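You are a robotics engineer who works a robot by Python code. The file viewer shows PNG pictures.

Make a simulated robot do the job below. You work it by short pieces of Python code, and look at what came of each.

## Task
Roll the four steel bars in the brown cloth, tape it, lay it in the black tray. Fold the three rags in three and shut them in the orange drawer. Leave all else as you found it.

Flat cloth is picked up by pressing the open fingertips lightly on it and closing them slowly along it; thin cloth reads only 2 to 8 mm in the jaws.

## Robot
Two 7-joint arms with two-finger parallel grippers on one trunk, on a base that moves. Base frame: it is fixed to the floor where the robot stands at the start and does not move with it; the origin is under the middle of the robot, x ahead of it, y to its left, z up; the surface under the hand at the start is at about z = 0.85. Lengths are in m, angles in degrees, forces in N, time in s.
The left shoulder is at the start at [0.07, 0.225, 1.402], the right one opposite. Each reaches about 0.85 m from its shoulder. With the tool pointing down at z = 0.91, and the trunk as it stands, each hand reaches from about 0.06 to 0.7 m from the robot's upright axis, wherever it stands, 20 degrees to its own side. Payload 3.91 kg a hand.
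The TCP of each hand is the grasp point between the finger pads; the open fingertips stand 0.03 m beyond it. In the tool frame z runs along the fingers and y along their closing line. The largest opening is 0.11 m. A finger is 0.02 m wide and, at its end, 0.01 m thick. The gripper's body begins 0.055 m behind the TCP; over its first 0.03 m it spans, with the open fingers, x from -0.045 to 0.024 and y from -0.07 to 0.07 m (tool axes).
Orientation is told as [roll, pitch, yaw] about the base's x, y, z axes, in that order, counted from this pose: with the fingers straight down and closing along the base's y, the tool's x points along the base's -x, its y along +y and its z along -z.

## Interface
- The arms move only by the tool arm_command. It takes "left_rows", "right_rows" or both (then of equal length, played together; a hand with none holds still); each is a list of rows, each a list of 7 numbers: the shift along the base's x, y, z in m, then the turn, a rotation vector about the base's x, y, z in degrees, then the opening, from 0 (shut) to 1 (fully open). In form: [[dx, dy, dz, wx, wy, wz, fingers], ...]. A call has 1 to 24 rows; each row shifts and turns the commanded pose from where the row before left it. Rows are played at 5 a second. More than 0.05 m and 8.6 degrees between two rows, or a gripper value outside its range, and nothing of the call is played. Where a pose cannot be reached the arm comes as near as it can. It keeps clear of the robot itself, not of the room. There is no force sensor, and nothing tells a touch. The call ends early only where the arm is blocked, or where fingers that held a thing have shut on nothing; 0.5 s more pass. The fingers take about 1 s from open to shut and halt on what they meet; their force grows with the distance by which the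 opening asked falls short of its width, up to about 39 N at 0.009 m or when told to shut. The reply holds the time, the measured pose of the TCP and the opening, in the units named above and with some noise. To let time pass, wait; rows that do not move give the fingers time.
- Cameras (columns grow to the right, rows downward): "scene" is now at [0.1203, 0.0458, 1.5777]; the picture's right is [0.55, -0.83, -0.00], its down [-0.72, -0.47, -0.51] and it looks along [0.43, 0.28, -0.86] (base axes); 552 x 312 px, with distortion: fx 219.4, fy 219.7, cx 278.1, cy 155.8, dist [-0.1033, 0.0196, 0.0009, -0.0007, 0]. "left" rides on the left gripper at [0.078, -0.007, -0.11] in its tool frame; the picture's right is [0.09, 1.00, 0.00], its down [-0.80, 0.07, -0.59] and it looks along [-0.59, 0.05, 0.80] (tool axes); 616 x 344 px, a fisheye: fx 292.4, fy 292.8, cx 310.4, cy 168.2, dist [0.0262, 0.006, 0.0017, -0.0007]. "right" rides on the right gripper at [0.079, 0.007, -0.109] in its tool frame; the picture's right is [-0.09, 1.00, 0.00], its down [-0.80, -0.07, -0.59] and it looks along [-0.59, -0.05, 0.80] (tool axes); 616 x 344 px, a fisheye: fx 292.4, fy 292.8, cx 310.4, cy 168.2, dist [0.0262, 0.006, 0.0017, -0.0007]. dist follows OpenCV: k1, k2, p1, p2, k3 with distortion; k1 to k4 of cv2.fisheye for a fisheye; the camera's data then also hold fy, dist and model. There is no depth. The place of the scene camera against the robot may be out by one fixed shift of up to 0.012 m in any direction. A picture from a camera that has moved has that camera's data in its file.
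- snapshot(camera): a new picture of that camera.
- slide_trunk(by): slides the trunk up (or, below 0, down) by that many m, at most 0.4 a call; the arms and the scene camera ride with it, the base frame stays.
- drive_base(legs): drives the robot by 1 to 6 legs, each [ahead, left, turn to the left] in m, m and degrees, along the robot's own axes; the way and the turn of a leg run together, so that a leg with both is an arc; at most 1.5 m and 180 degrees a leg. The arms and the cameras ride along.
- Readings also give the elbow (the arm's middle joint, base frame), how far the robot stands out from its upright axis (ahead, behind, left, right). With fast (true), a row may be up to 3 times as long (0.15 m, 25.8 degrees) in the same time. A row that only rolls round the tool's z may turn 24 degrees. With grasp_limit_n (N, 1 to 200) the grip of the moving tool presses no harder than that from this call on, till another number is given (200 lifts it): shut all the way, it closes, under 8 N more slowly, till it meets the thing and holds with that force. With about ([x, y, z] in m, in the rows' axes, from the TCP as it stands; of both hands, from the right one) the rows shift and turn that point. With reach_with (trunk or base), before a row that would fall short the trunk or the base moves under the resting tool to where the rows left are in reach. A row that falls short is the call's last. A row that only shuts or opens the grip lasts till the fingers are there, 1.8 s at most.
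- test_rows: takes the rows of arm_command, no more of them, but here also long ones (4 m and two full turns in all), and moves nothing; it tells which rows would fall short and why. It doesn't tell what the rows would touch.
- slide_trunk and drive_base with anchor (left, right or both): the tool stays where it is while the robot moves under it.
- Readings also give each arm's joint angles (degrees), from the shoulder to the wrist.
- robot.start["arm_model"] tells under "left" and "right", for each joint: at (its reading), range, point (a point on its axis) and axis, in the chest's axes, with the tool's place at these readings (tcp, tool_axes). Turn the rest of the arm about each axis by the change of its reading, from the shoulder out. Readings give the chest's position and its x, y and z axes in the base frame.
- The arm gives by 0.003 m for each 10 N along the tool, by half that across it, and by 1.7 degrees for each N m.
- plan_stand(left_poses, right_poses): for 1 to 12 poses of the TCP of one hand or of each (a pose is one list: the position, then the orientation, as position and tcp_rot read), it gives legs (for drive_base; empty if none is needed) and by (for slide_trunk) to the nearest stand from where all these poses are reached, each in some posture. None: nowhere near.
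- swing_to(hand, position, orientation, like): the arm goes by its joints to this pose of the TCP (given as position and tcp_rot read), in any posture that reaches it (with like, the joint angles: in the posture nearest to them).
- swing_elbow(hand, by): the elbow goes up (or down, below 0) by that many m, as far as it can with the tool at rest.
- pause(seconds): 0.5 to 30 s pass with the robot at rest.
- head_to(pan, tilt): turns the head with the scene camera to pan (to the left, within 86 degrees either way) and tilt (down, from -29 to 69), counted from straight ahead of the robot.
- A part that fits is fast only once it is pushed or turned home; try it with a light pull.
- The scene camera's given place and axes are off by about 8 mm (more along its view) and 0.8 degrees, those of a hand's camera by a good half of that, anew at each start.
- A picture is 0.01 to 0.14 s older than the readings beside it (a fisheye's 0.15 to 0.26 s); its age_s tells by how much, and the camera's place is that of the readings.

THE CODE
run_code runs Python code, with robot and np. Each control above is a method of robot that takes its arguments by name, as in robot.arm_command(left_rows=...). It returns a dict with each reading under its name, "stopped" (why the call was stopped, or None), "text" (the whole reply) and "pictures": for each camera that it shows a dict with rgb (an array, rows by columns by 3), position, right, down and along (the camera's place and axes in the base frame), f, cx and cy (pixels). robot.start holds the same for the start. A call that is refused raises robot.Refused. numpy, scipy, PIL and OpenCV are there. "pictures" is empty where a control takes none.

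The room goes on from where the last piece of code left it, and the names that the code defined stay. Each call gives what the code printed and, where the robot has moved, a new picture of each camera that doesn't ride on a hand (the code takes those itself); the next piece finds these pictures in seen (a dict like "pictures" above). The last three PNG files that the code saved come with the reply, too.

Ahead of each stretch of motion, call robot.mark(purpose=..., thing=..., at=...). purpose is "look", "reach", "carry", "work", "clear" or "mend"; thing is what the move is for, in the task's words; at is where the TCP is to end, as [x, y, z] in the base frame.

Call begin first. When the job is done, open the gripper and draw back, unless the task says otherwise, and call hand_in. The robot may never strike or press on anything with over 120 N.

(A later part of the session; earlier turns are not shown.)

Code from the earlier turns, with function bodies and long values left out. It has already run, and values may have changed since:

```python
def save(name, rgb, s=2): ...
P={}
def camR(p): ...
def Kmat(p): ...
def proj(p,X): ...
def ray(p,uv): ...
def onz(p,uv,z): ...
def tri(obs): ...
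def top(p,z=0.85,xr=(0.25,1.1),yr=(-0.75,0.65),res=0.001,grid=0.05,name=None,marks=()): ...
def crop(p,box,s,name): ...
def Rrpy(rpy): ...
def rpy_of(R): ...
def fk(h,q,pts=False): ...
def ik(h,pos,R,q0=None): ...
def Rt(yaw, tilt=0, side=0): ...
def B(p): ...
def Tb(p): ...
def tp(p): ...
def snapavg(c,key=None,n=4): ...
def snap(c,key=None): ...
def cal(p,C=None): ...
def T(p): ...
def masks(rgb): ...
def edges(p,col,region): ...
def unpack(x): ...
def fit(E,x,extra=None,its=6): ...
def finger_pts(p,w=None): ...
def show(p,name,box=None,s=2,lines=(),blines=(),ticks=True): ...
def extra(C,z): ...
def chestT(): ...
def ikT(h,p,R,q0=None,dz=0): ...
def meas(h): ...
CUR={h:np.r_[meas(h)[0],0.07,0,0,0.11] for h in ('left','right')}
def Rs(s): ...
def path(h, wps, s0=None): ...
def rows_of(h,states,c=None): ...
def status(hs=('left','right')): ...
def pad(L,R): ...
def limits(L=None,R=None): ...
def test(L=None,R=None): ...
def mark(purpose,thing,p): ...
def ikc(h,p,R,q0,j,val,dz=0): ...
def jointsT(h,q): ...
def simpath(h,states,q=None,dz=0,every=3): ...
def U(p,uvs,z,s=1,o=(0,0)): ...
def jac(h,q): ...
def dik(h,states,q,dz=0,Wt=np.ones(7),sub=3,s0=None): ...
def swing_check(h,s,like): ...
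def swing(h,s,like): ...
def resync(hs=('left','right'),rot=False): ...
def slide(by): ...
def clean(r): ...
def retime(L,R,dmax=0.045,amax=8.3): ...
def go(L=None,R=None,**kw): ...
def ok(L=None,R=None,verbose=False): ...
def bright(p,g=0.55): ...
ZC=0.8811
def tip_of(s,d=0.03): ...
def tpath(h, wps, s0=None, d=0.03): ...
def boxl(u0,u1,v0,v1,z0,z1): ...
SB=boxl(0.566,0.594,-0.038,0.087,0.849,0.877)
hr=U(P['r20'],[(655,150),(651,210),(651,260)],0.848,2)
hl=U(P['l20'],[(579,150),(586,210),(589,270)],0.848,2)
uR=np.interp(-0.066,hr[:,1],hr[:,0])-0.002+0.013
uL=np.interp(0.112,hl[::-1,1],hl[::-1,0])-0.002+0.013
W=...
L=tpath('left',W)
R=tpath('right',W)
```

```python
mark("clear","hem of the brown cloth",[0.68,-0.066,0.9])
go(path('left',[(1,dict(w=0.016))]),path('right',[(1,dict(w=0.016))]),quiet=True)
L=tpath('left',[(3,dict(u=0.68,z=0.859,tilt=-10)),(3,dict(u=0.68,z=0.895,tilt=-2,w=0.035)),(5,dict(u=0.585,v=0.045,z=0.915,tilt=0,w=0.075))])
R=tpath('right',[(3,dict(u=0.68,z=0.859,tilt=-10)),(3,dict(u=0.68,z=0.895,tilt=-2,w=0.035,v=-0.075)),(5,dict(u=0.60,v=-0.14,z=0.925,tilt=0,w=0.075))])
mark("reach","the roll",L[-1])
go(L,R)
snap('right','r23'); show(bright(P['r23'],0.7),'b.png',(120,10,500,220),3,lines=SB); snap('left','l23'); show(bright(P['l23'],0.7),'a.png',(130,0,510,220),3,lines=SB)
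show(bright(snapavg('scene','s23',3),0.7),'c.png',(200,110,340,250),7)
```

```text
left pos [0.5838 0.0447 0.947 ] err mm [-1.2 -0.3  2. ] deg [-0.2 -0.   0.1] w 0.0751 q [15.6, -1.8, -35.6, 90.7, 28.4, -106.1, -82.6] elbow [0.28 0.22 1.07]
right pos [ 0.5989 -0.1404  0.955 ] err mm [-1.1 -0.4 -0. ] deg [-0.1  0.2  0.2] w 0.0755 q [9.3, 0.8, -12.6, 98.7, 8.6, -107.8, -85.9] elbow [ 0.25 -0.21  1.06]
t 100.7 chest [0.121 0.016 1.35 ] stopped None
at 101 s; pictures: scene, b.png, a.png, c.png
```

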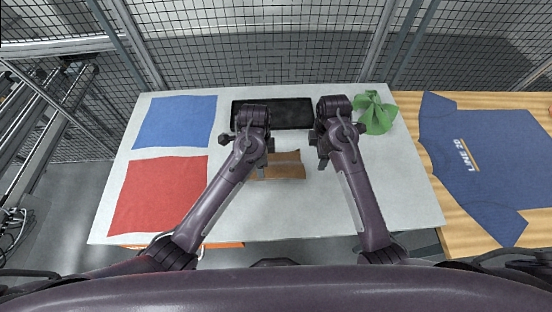

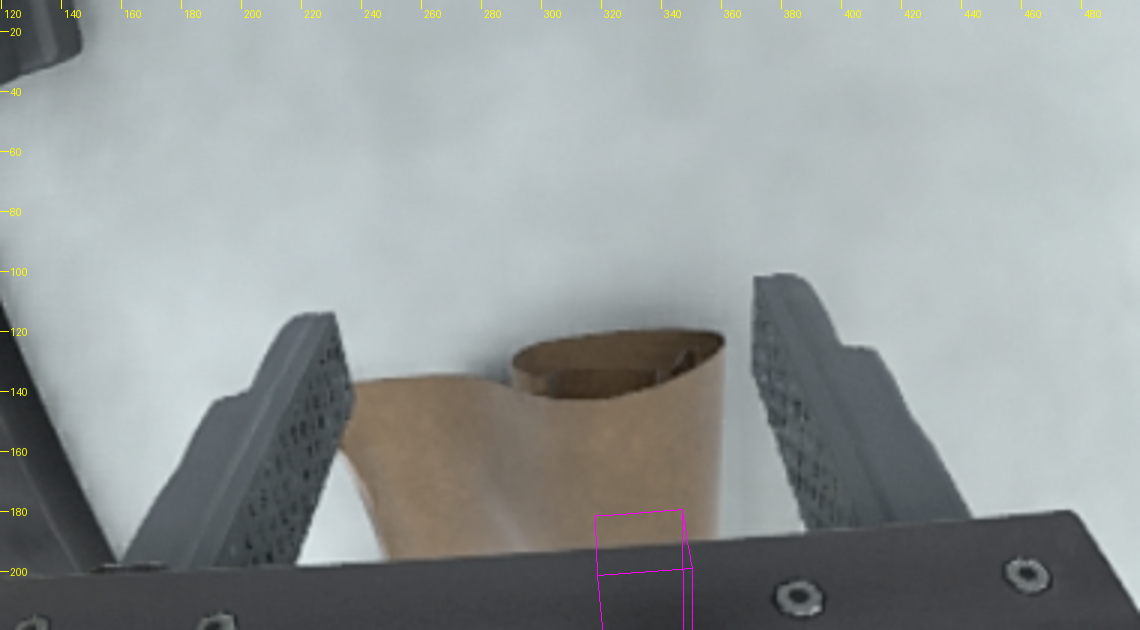

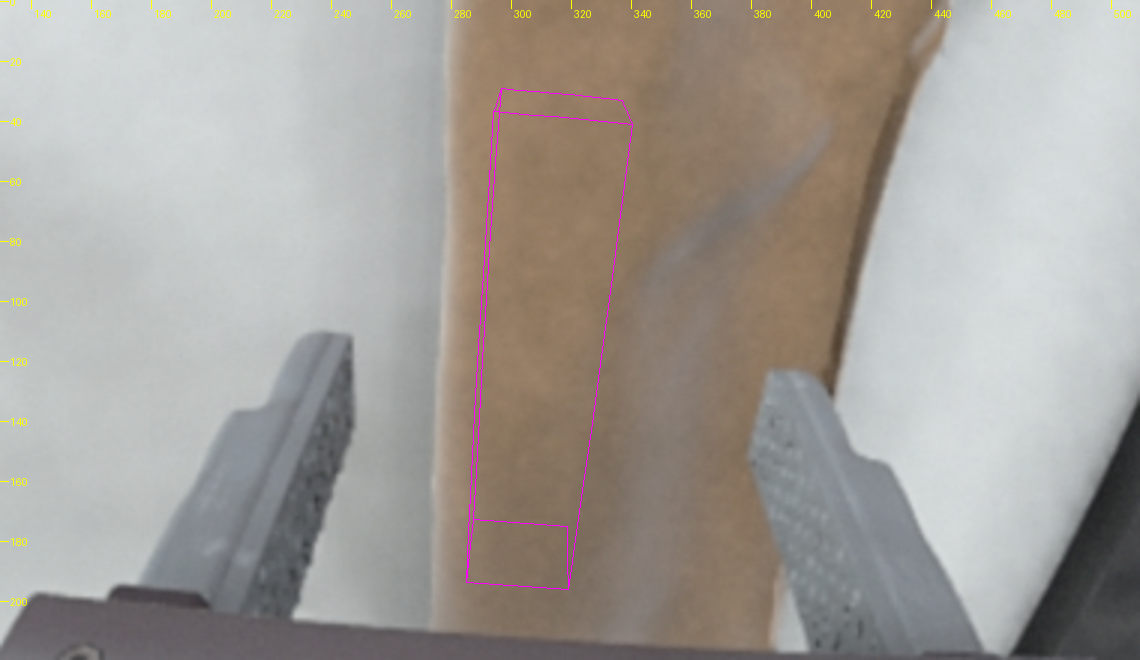

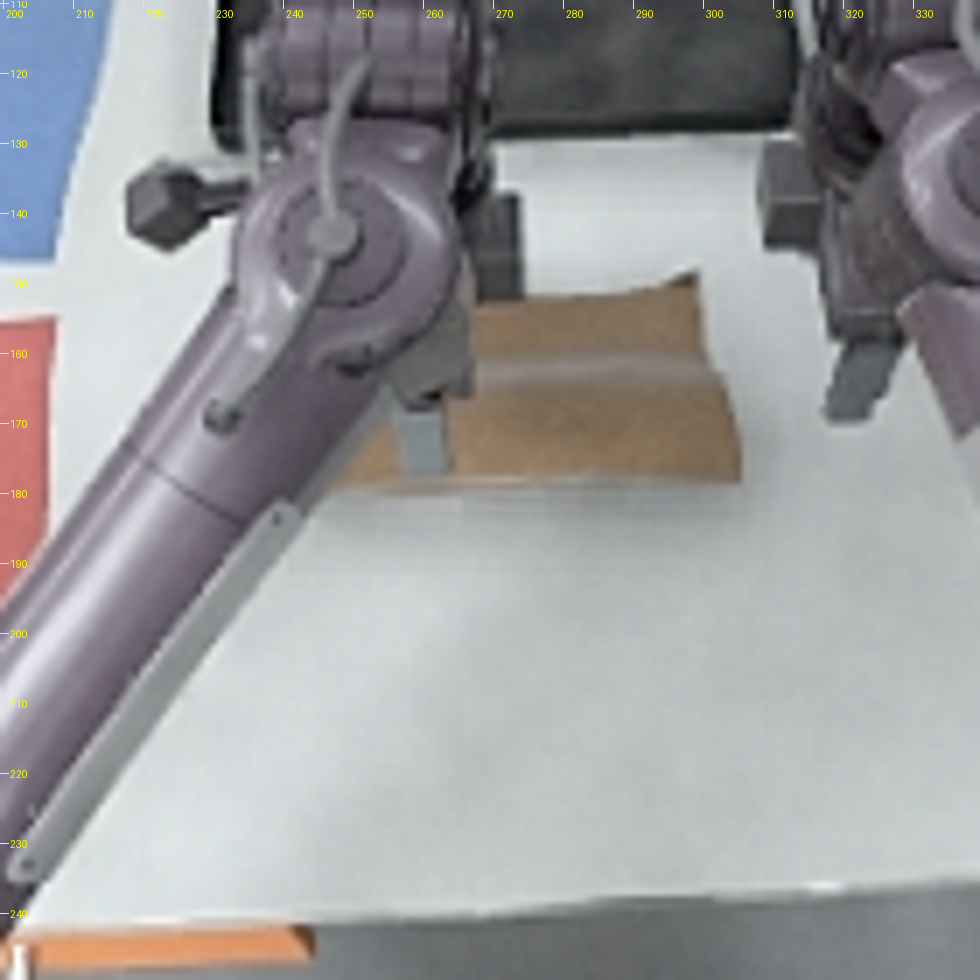

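```python
DC=0.0195
def raw_ok(L,R):
    (L,R),n=pad(L,R); kw={}
    for h,a in (('left',L),('right',R)):
        if a is not None: kw[h+'_rows']=rows_of(h,a)[0]
    t=robot.test_rows(**kw)['text']
    return True if 'every row' in t else t[:200]
for sep in (0.03,0.05,0.07,0.1):
  for ta,tb in ((90,0),(95,-5),(103,-5)):
    vl=0.026+sep/2; vr=0.026-sep/2
    L=tpath('left',[(1,dict(u=0.58,v=vl,z=0.865,w=0.036)),(2,dict(z=0.90,tilt=25)),(6,dict(z=0.945,tilt=ta))],d=DC)
    R=tpath('right',[(9,{}),(2,dict(u=0.585,v=vr-0.03,z=0.985,tilt=tb+3,w=0.06)),(3,dict(u=0.58,v=vr,z=0.945,tilt=tb))],d=DC)
    print(sep,ta,tb,raw_ok(L,R))
```

```text
0.03 90 0 True
0.03 95 -5 right hand would fall short: row 13 (row 13: the arm would meet the robot's body; short by 0.008 m and 1.0 degrees; the last pose is in reach with the trunk moved by -0.25 m; with reach_with the robot
0.03 103 -5 right hand would fall short: row 13 (row 13: the arm would meet the robot's body; short by 0.008 m and 1.0 degrees; the last pose is in reach with the trunk moved by -0.25 m; with reach_with the robot
0.05 90 0 True
0.05 95 -5 right hand would fall short: row 11, 12 (row 11: joint 6 at its end (1 is at the shoulder); short by 0.005 m and 0.0 degrees; the last pose is in reach with the trunk moved by -0.2 m; with reach_with 
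0.05 103 -5 right hand would fall short: row 11, 12 (row 11: joint 6 at its end (1 is at the shoulder); short by 0.005 m and 0.0 degrees; the last pose is in reach with the trunk moved by -0.2 m; with reach_with 
0.07 90 0 True
0.07 95 -5 right hand would fall short: row 11, 12 (row 11: joint 6 at its end (1 is at the shoulder); short by 0.008 m and 0.0 degrees; the last pose is in reach with the trunk moved by -0.2 m; with reach_with 
0.07 103 -5 right hand would fall short: row 11, 12 (row 11: joint 6 at its end (1 is at the shoulder); short by 0.008 m and 0.0 degrees; the last pose is in reach with the trunk moved by -0.2 m; with reach_with 
0.1 90 0 True
0.1 95 -5 right hand would fall short: row 11, 12 (row 11: joint 6 at its end (1 is at the shoulder); short by 0.01 m and 0.0 degrees; the last pose is in reach with the trunk moved by -0.15 m; with reach_with 
0.1 103 -5 right hand would fall short: row 11, 12 (row 11: joint 6 at its end (1 is at the shoulder); short by 0.01 m and 0.0 degrees; the last pose is in reach with the trunk moved by -0.15 m; with reach_with
at 101 s; pictures: scene
```

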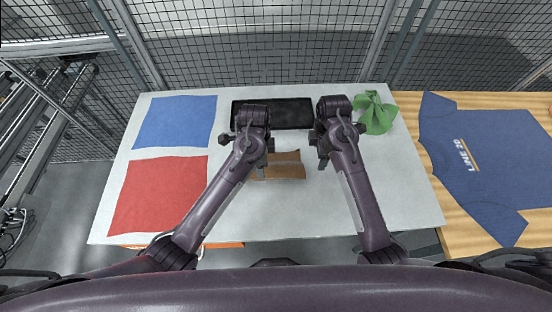

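```python
p=P['r23']; q=cal(p); Rr=Rrpy(p['rot'])
def on_toolx(uv,x):
    v=ray(q,(np.array(uv,float)+.5)/2-.5)@Rr; o=(q['position']-p['tcp'])@Rr
    return o+v*((x-o[0])/v[:,0])[:,None]
for x in (0.024,0.018):
    print(x,on_toolx([(238,405),(188,490),(960,362),(1015,455),(200,510),(125,660),(1005,475),(1090,640)],x).round(4))
print('finger',on_toolx([(752,203),(810,203),(835,247),(875,250),(940,360)],0.01).round(4))
show(p,'a.png'); show(bright(P['s23'],0.6),'b.png',(210,90,380,190),9)
```

```text
0.024 [[ 0.024  -0.0518 -0.0558]
 [ 0.024  -0.0513 -0.0732]
 [ 0.024   0.0548 -0.0567]
 [ 0.024   0.0543 -0.0742]
 [ 0.024  -0.0469 -0.0764]
 [ 0.024  -0.0469 -0.0986]
 [ 0.024   0.0514 -0.0768]
 [ 0.024   0.0517 -0.0982]]
0.018 [[ 0.018  -0.0596 -0.0489]
 [ 0.018  -0.059  -0.0684]
 [ 0.018   0.06   -0.0499]
 [ 0.018   0.0594 -0.0695]
 [ 0.018  -0.054  -0.072 ]
 [ 0.018  -0.0541 -0.0968]
 [ 0.018   0.0562 -0.0725]
 [ 0.018   0.0565 -0.0964]]
finger [[ 0.01    0.0418  0.0301]
 [ 0.01    0.0575  0.0283]
 [ 0.01    0.0563  0.003 ]
 [ 0.01    0.0656  0.0007]
 [ 0.01    0.0632 -0.0398]]
at 101 s; pictures: a.png, b.png
```

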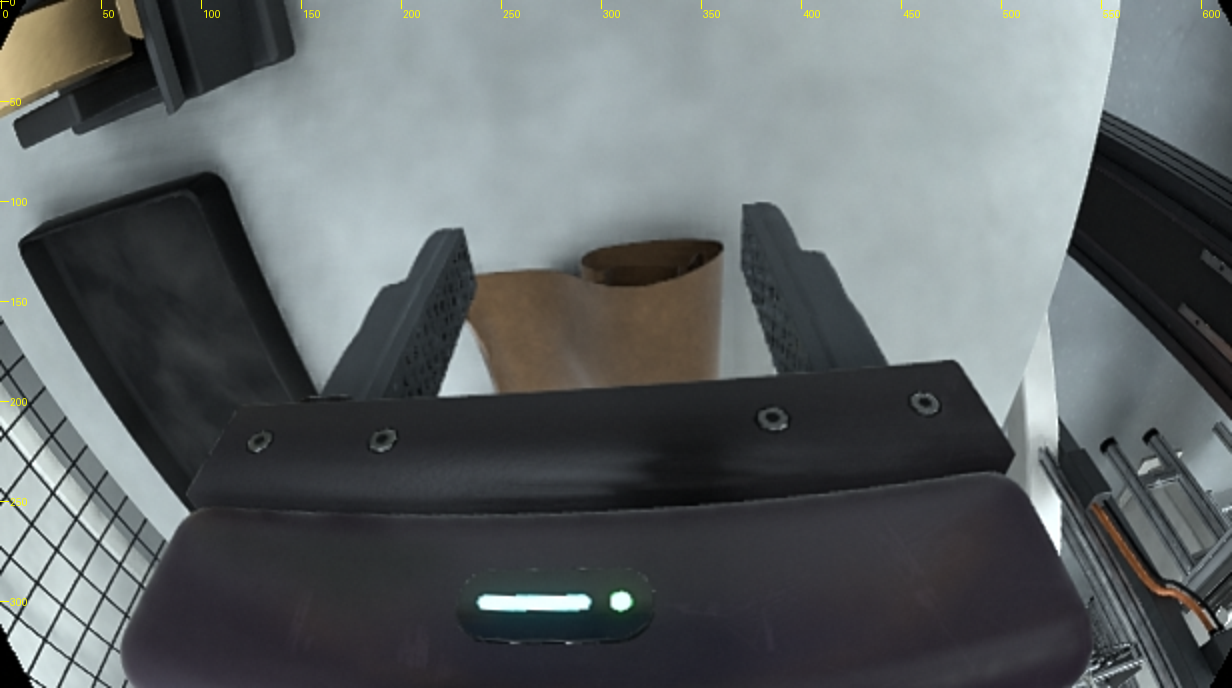

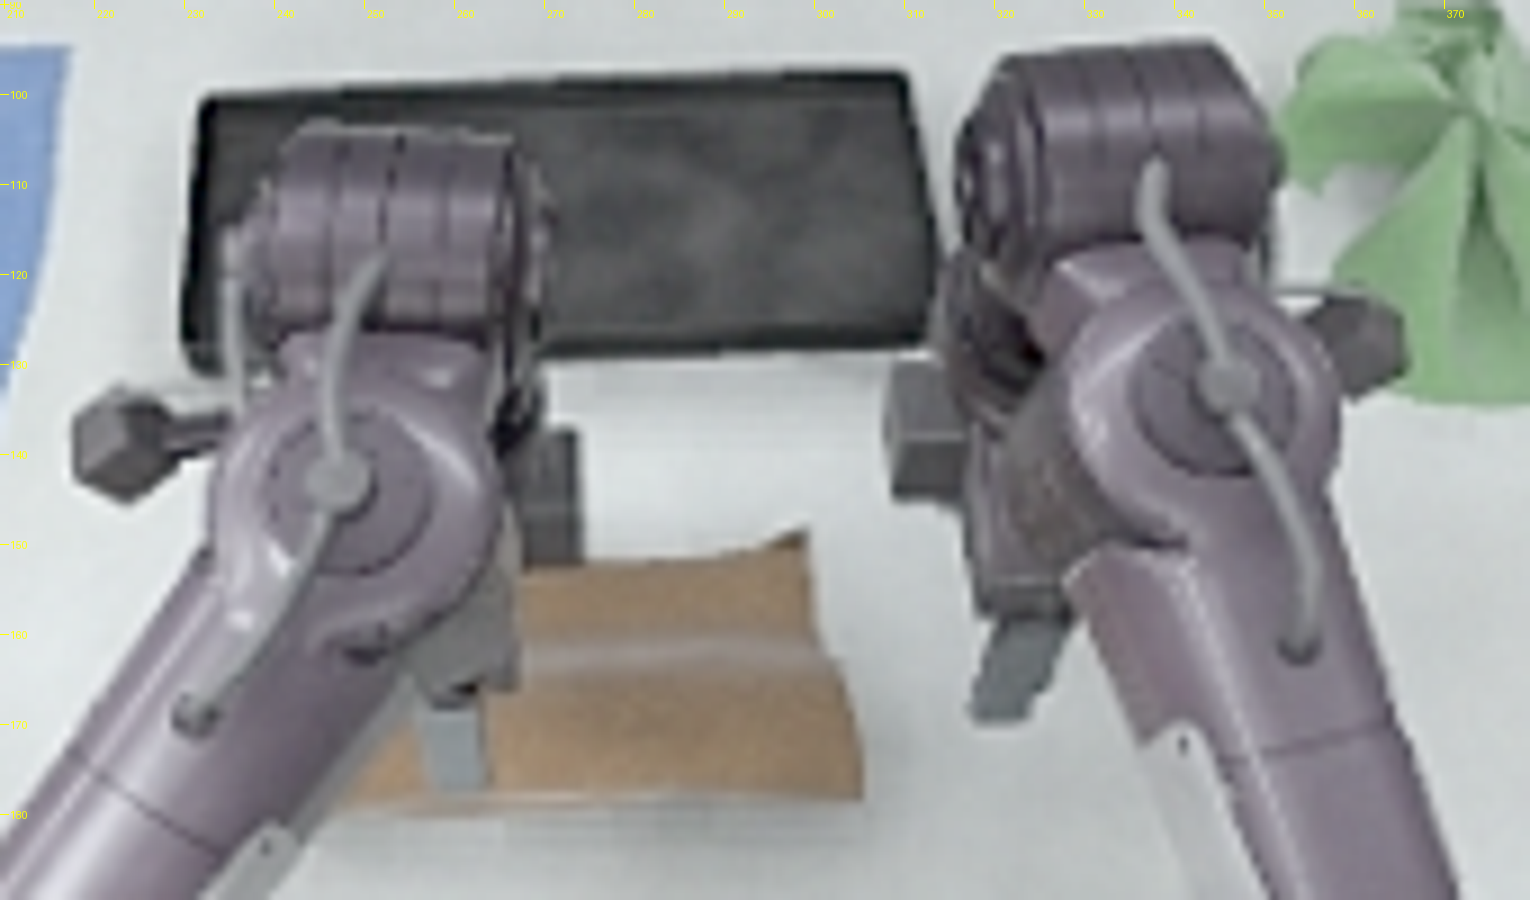

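```python
mark("reach","the roll",[0.581,0.042,0.8855])
go(path('left',[(4,dict(u=0.5815,v=0.042,z=0.8850))]))
mark("work","the roll",[0.581,0.042,0.8855])
go(path('left',[(4,dict(w=0.04)),(1,dict(w=0.0)),(2,{})]),grasp_limit_n=32)
snap('right','r24'); show(bright(P['r24'],0.7),'b.png',(180,60,440,220),4,lines=SB); snap('left','l24'); show(bright(P['l24'],0.7),'a.png',(130,0,510,220),3,lines=SB)
show(bright(snapavg('scene','s24',3),0.7),'c.png',(200,110,340,250),7)
```

```text
left pos [0.5812 0.0419 0.8862] err mm [-0.3 -0.1  1.2] deg [-0.2 -0.   0.1] w 0.0751 q [12.0, -4.7, -32.9, 83.0, 26.9, -96.0, -83.8] elbow [0.26 0.21 1.06]
t 102.6 chest [0.12  0.016 1.35 ] stopped None
left pos [0.581  0.0414 0.8862] err mm [-0.5 -0.6  1.2] deg [-0.  -0.1 -0. ] w 0.0307 q [12.1, -4.6, -33.1, 83.0, 26.9, -95.9, -83.6] elbow [0.26 0.21 1.06]
t 105.8 chest [0.12  0.016 1.35 ] stopped None
at 106 s; pictures: scene, b.png, a.png, c.png
```

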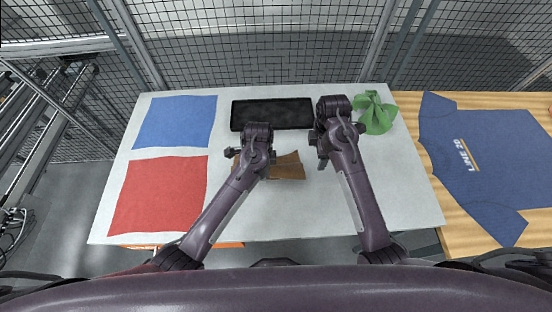

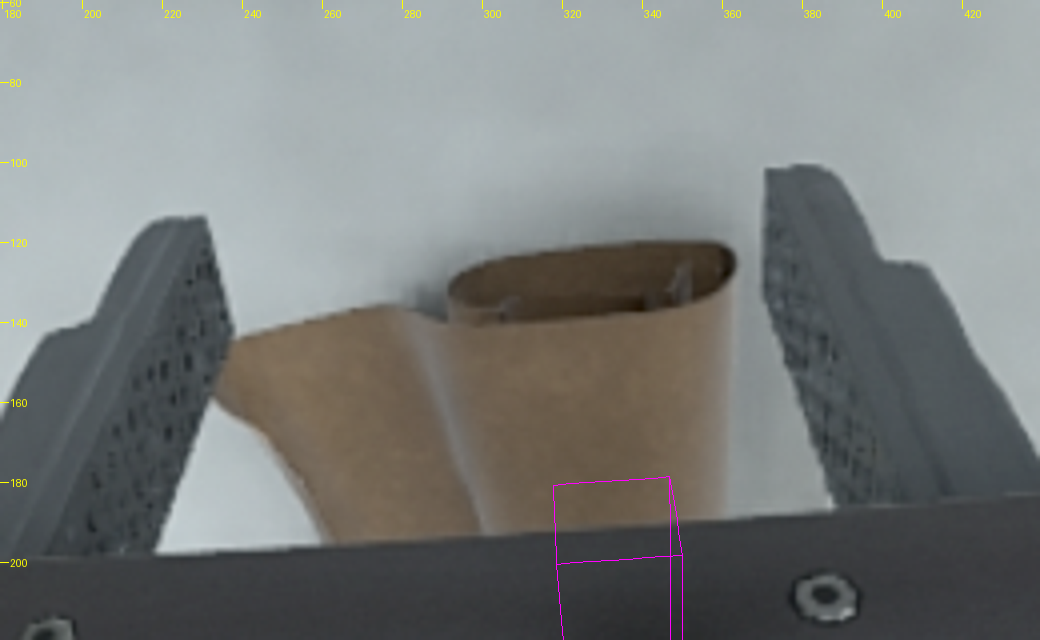

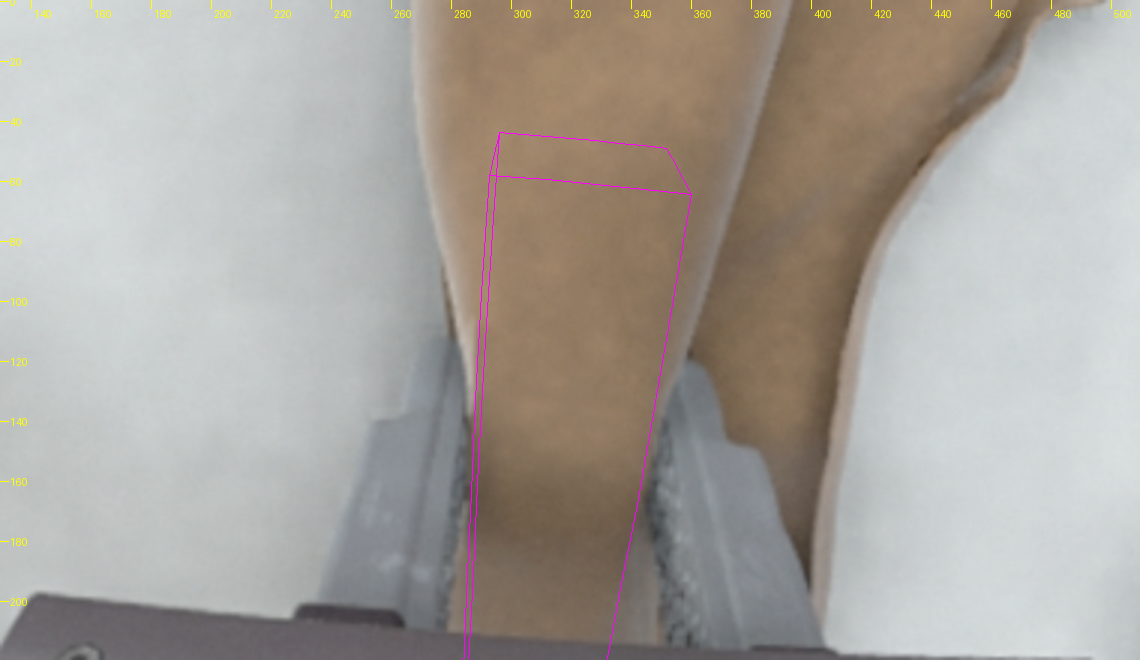

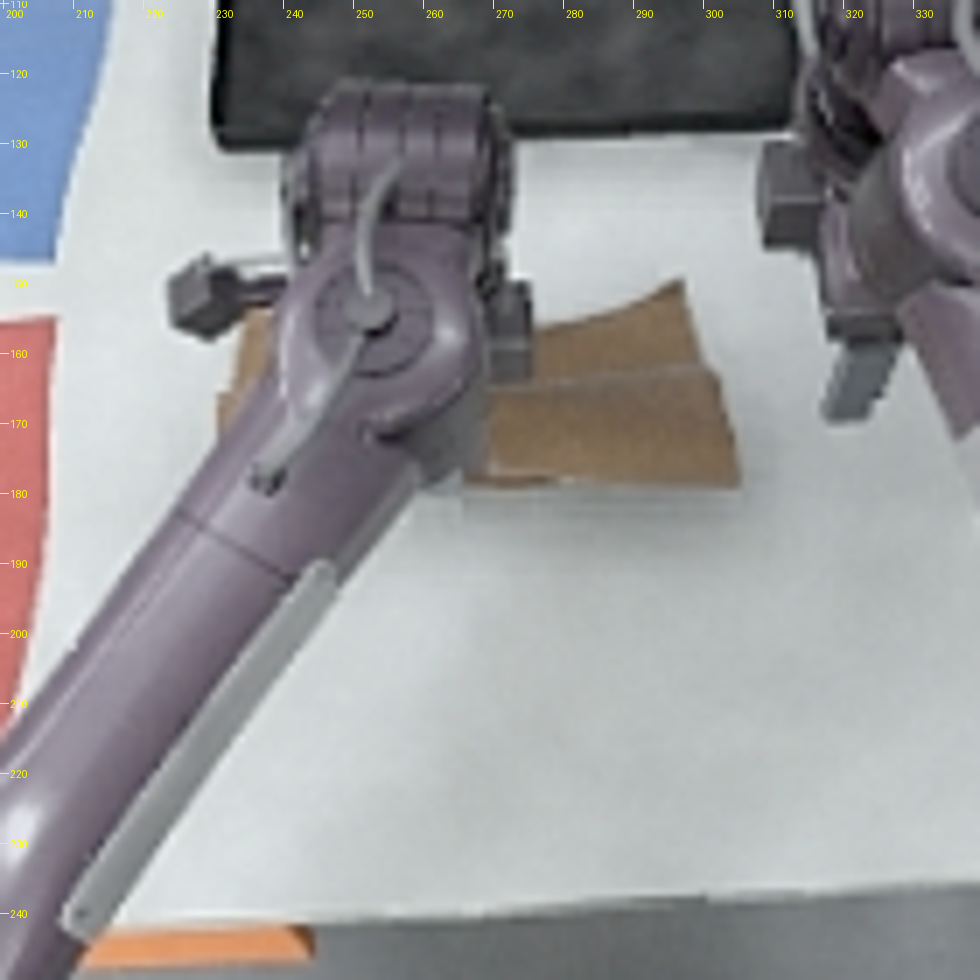

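```python
DC=0.0205
L=tpath('left',[(2,dict(z=0.882,tilt=4)),(3,dict(z=0.90,tilt=24))],d=DC)
mark("work","the roll: wind up the tail",[0.56,0.042,0.94])
go(L)
snap('right','r25'); show(bright(P['r25'],0.7),'b.png',(180,60,440,220),4); snap('left','l25'); show(bright(P['l25'],0.7),'a.png',(130,0,510,220),3)
show(bright(snapavg('scene','s25',3),0.7),'c.png',(200,110,340,250),7)
```

```text
left pos [0.5733 0.0423 0.9193] err mm [0.1 0.3 0.6] deg [0.1 0.3 0.1] w 0.0303 q [8.6, 11.2, -50.3, 101.0, 33.9, -81.3, -72.6] elbow [0.24 0.28 1.06]
t 107.6 chest [0.121 0.016 1.35 ] stopped None
at 108 s; pictures: scene, b.png, a.png, c.png
```

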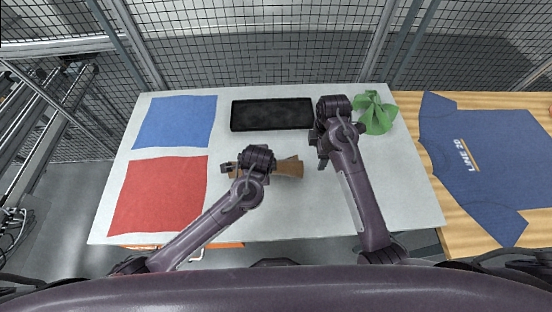

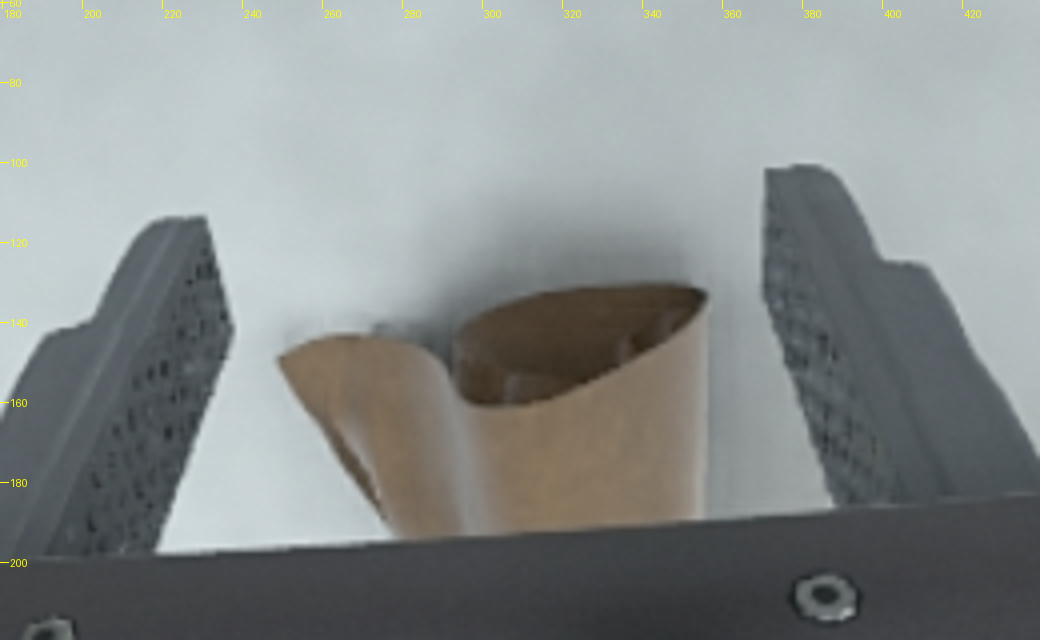

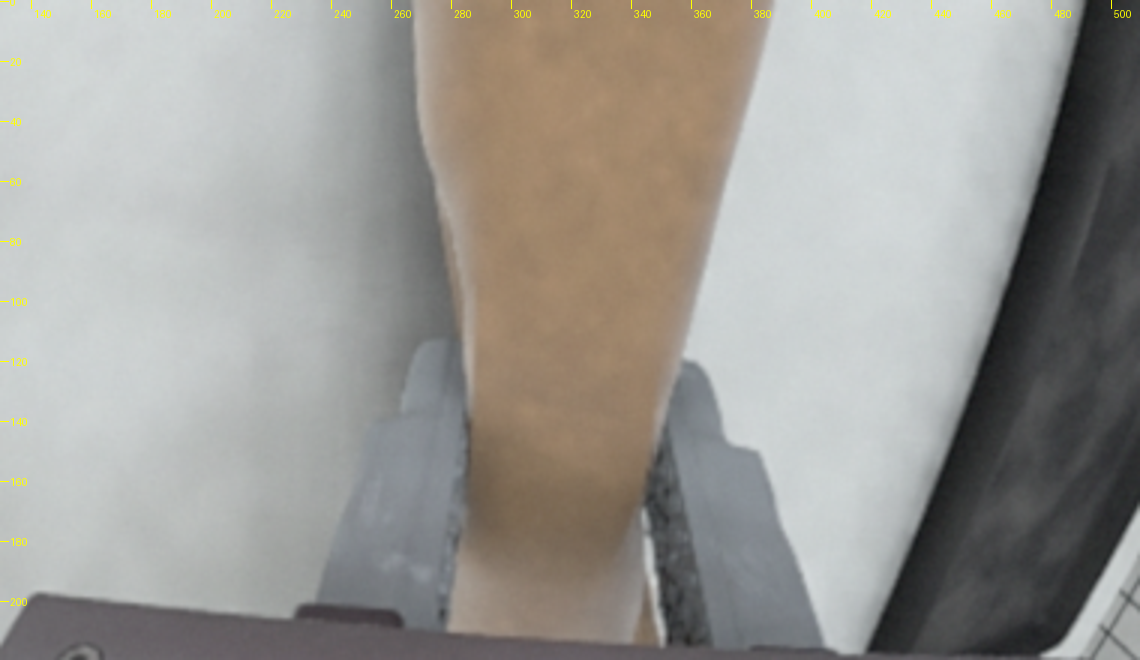

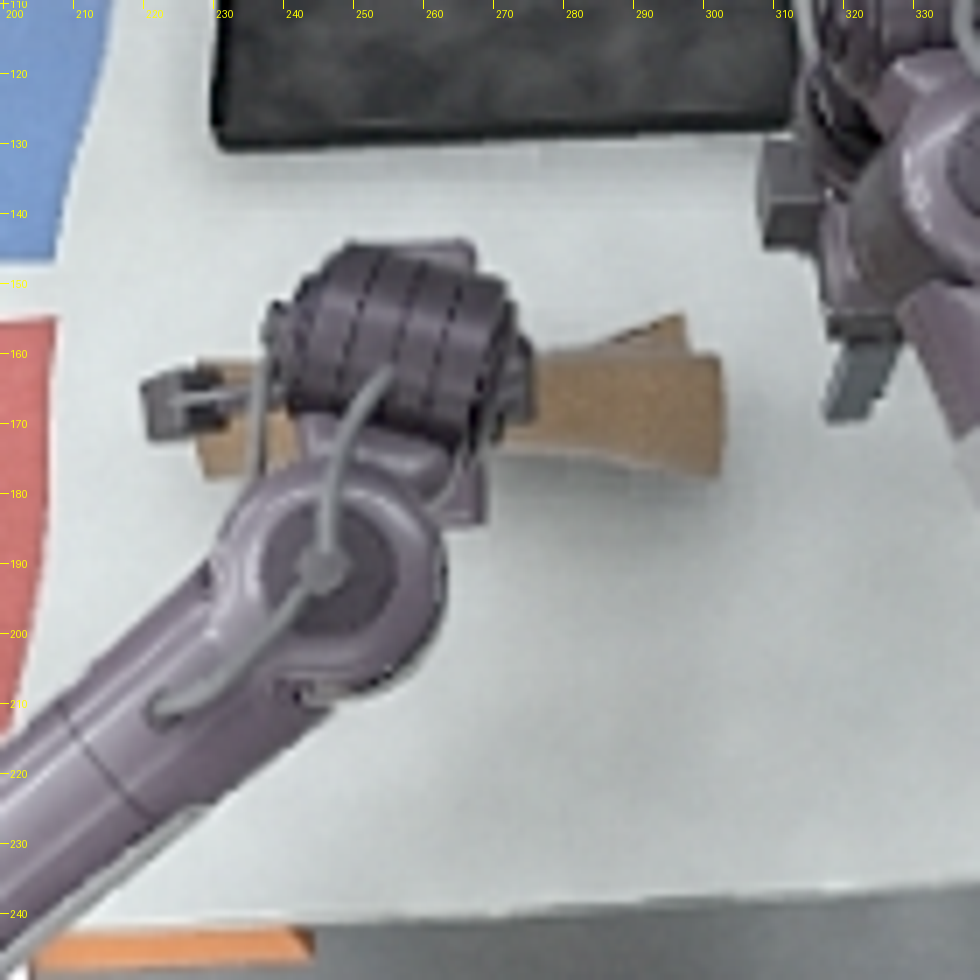

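```python
L=tpath('left',[(4,dict(z=0.925,tilt=56,u=0.585)),(5,dict(z=0.94,tilt=90,u=0.59))],d=DC)
go(L)
snap('right','r26'); show(bright(P['r26'],0.7),'b.png',(180,60,440,220),4); snap('left','l26'); show(bright(P['l26'],0.7),'a.png',(130,0,510,220),3)
show(bright(snapavg('scene','s26',3),0.7),'c.png',(200,110,340,250),7)
```

```text
left pos [0.569  0.0413 0.9398] err mm [-0.5 -0.7 -0.2] deg [-0.1  0.3  0.1] w 0.0303 q [7.6, 13.5, -78.5, 80.3, 75.6, -5.3, -66.9] elbow [0.23 0.29 1.06]
t 109.8 chest [0.121 0.016 1.35 ] stopped None
at 110 s; pictures: scene, b.png, a.png, c.png
```

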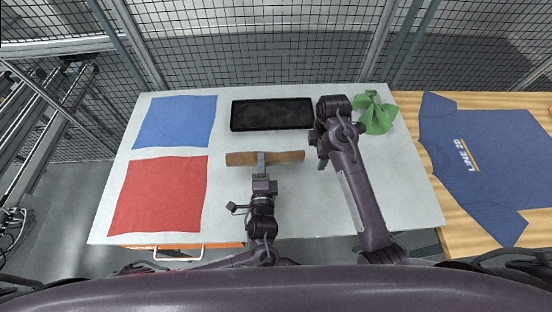

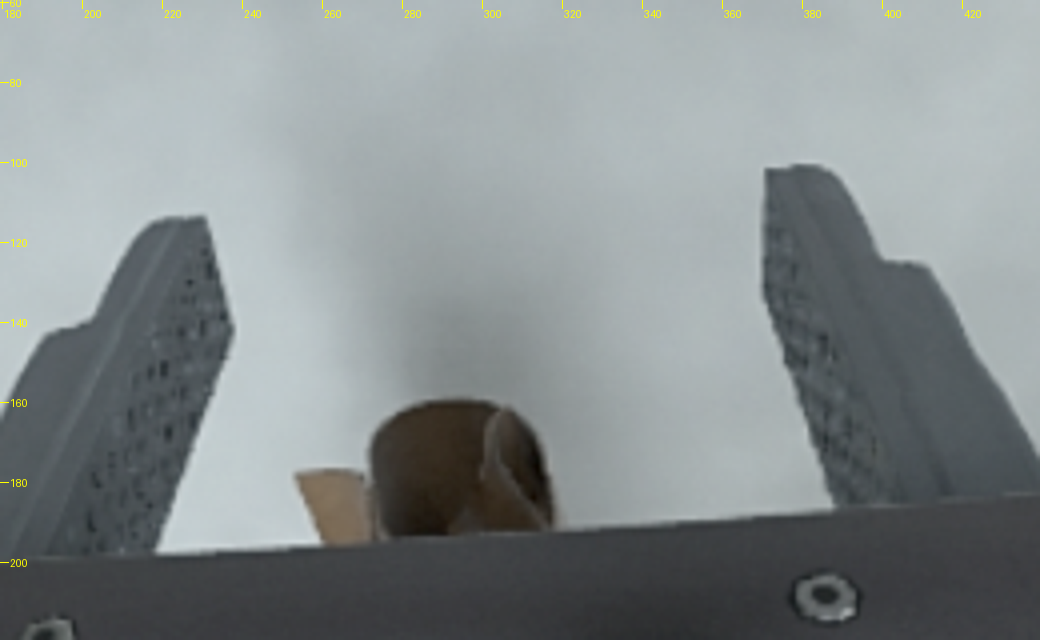

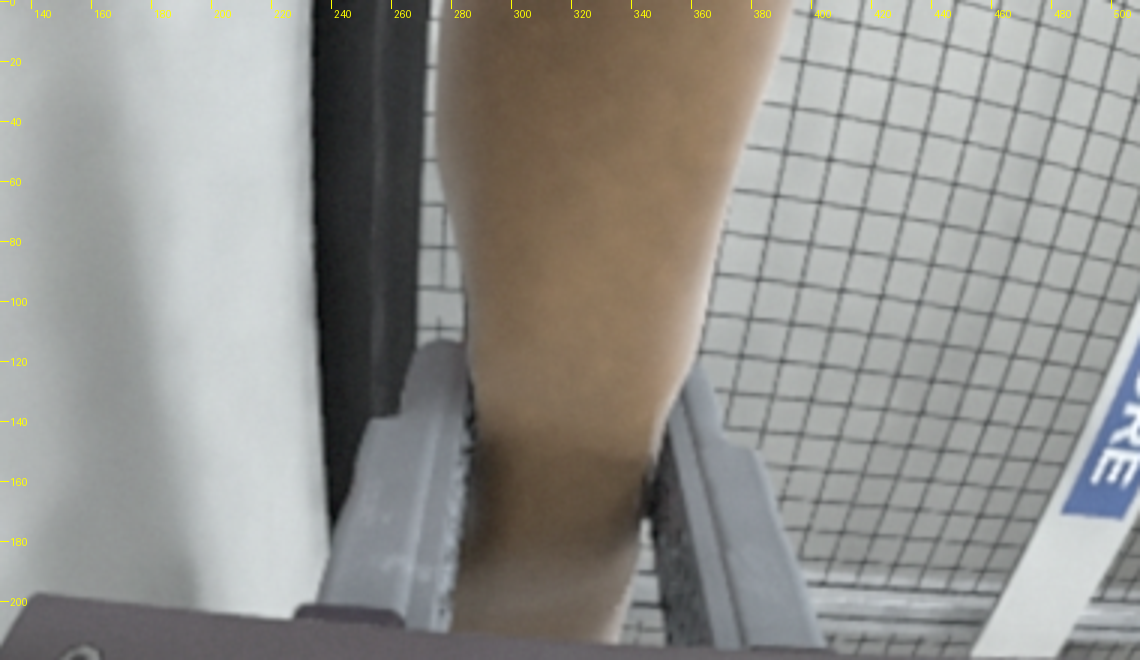

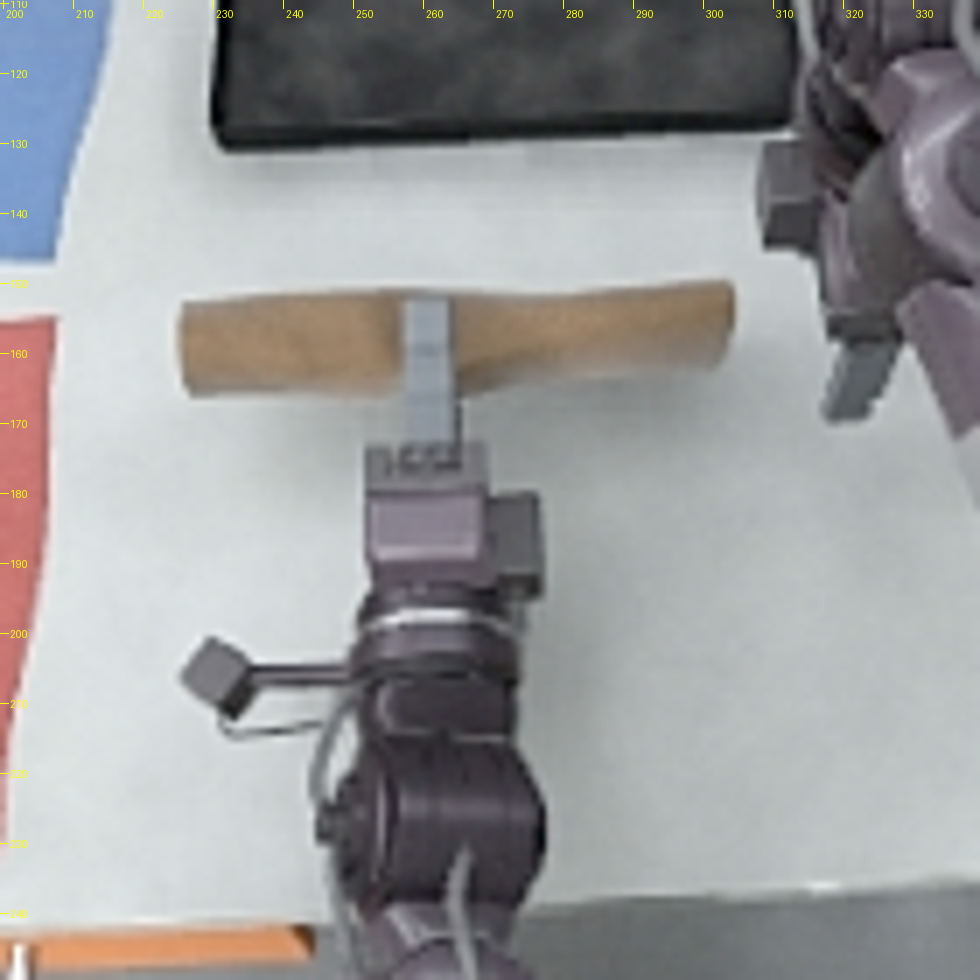

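```python
R=tpath('right',[(2,dict(u=0.591,v=-0.12,z=0.96,tilt=3,w=0.085)),(4,dict(v=-0.005,z=0.957,tilt=2,w=0.08)),(3,dict(u=0.59,v=0.010,z=0.9395,tilt=0,w=0.068))],d=DC)
mark("reach","the roll",R[-1])
go(None,R)
snap('right','r27'); show(bright(P['r27'],0.7),'b.png',(130,0,510,220),3)
show(bright(snapavg('scene','s27',3),0.7),'c.png',(200,110,340,250),7)
snap('left','l27'); show(bright(P['l27'],0.7),'a.png')
```

```text
right pos [0.5903 0.01   0.9601] err mm [0.3 0.  0.1] deg [0.2 0.  0.1] w 0.0684 q [15.6, -6.3, -30.8, 90.0, 9.9, -106.5, -68.2] elbow [ 0.28 -0.16  1.07]
t 113.1 chest [0.121 0.017 1.35 ] stopped None
at 113 s; pictures: scene, b.png, c.png, a.png
```

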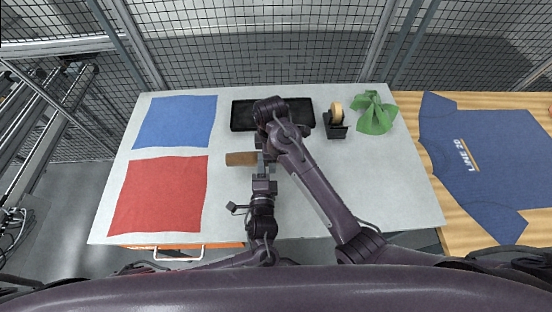

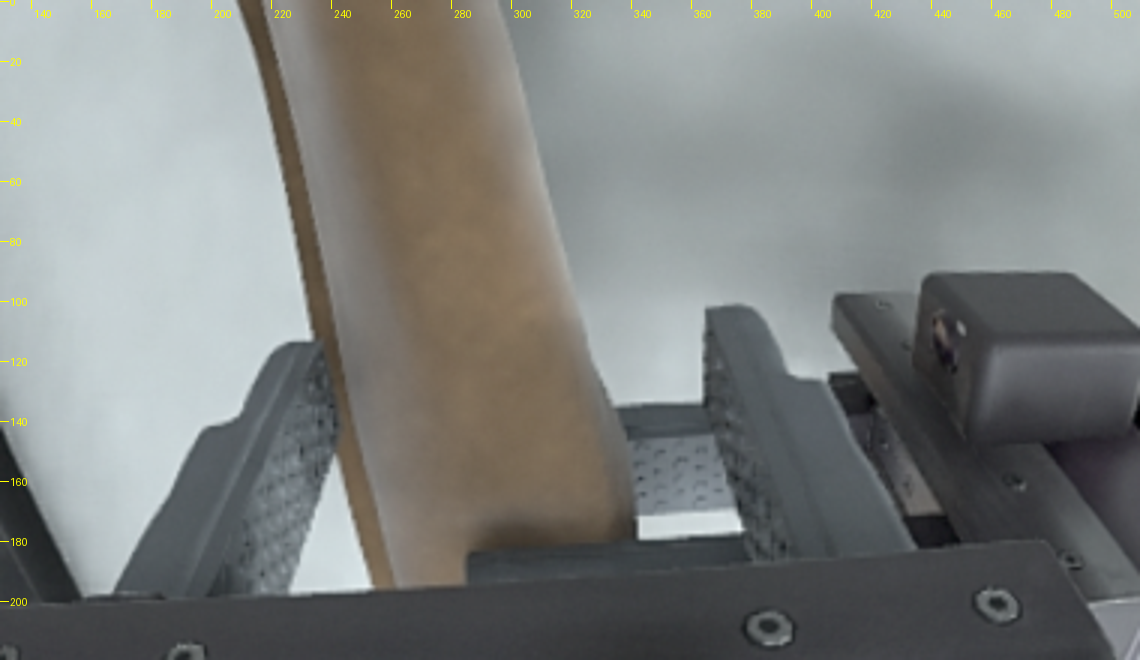

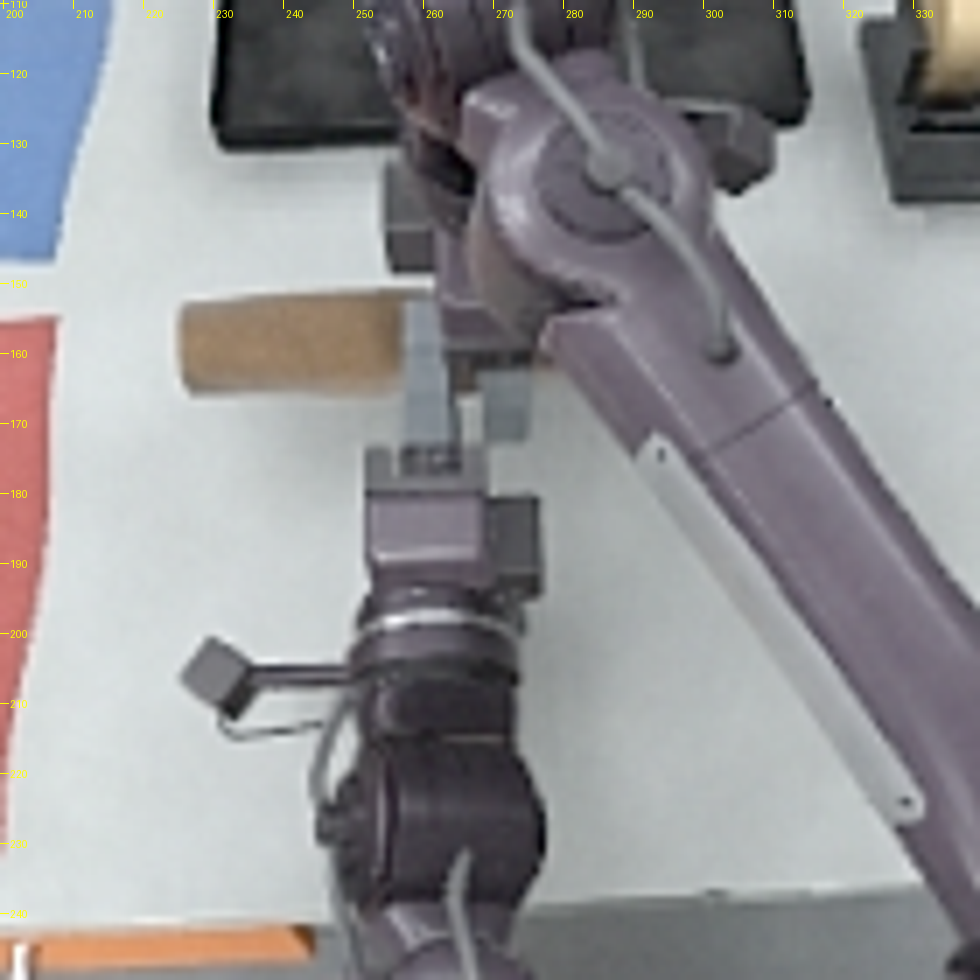

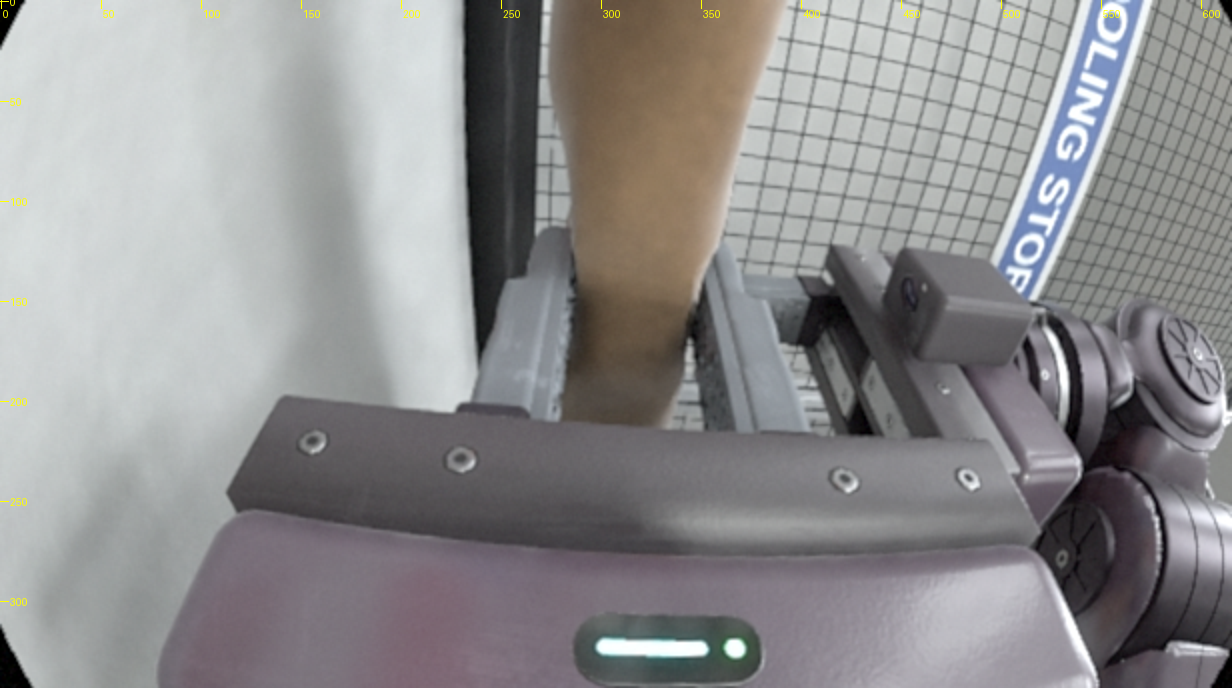

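```python
SB2=boxl(0.5755,0.6035,-0.038,0.087,0.926,0.954)
show(bright(P['r27'],0.7),'b.png',(130,0,510,220),3,lines=SB2); show(bright(P['r26'],0.7),'a.png',(180,60,440,220),4,lines=boxl(0.5755,0.6035,-0.098,0.087,0.926,0.954))
top(T(bright(P['s26'],0.7)),z=0.945,name='top1.png',xr=(0.5,0.68),yr=(-0.14,0.2),res=0.0003,grid=0.02)
```

```text
at 113 s; pictures: b.png, a.png, top1.png
```

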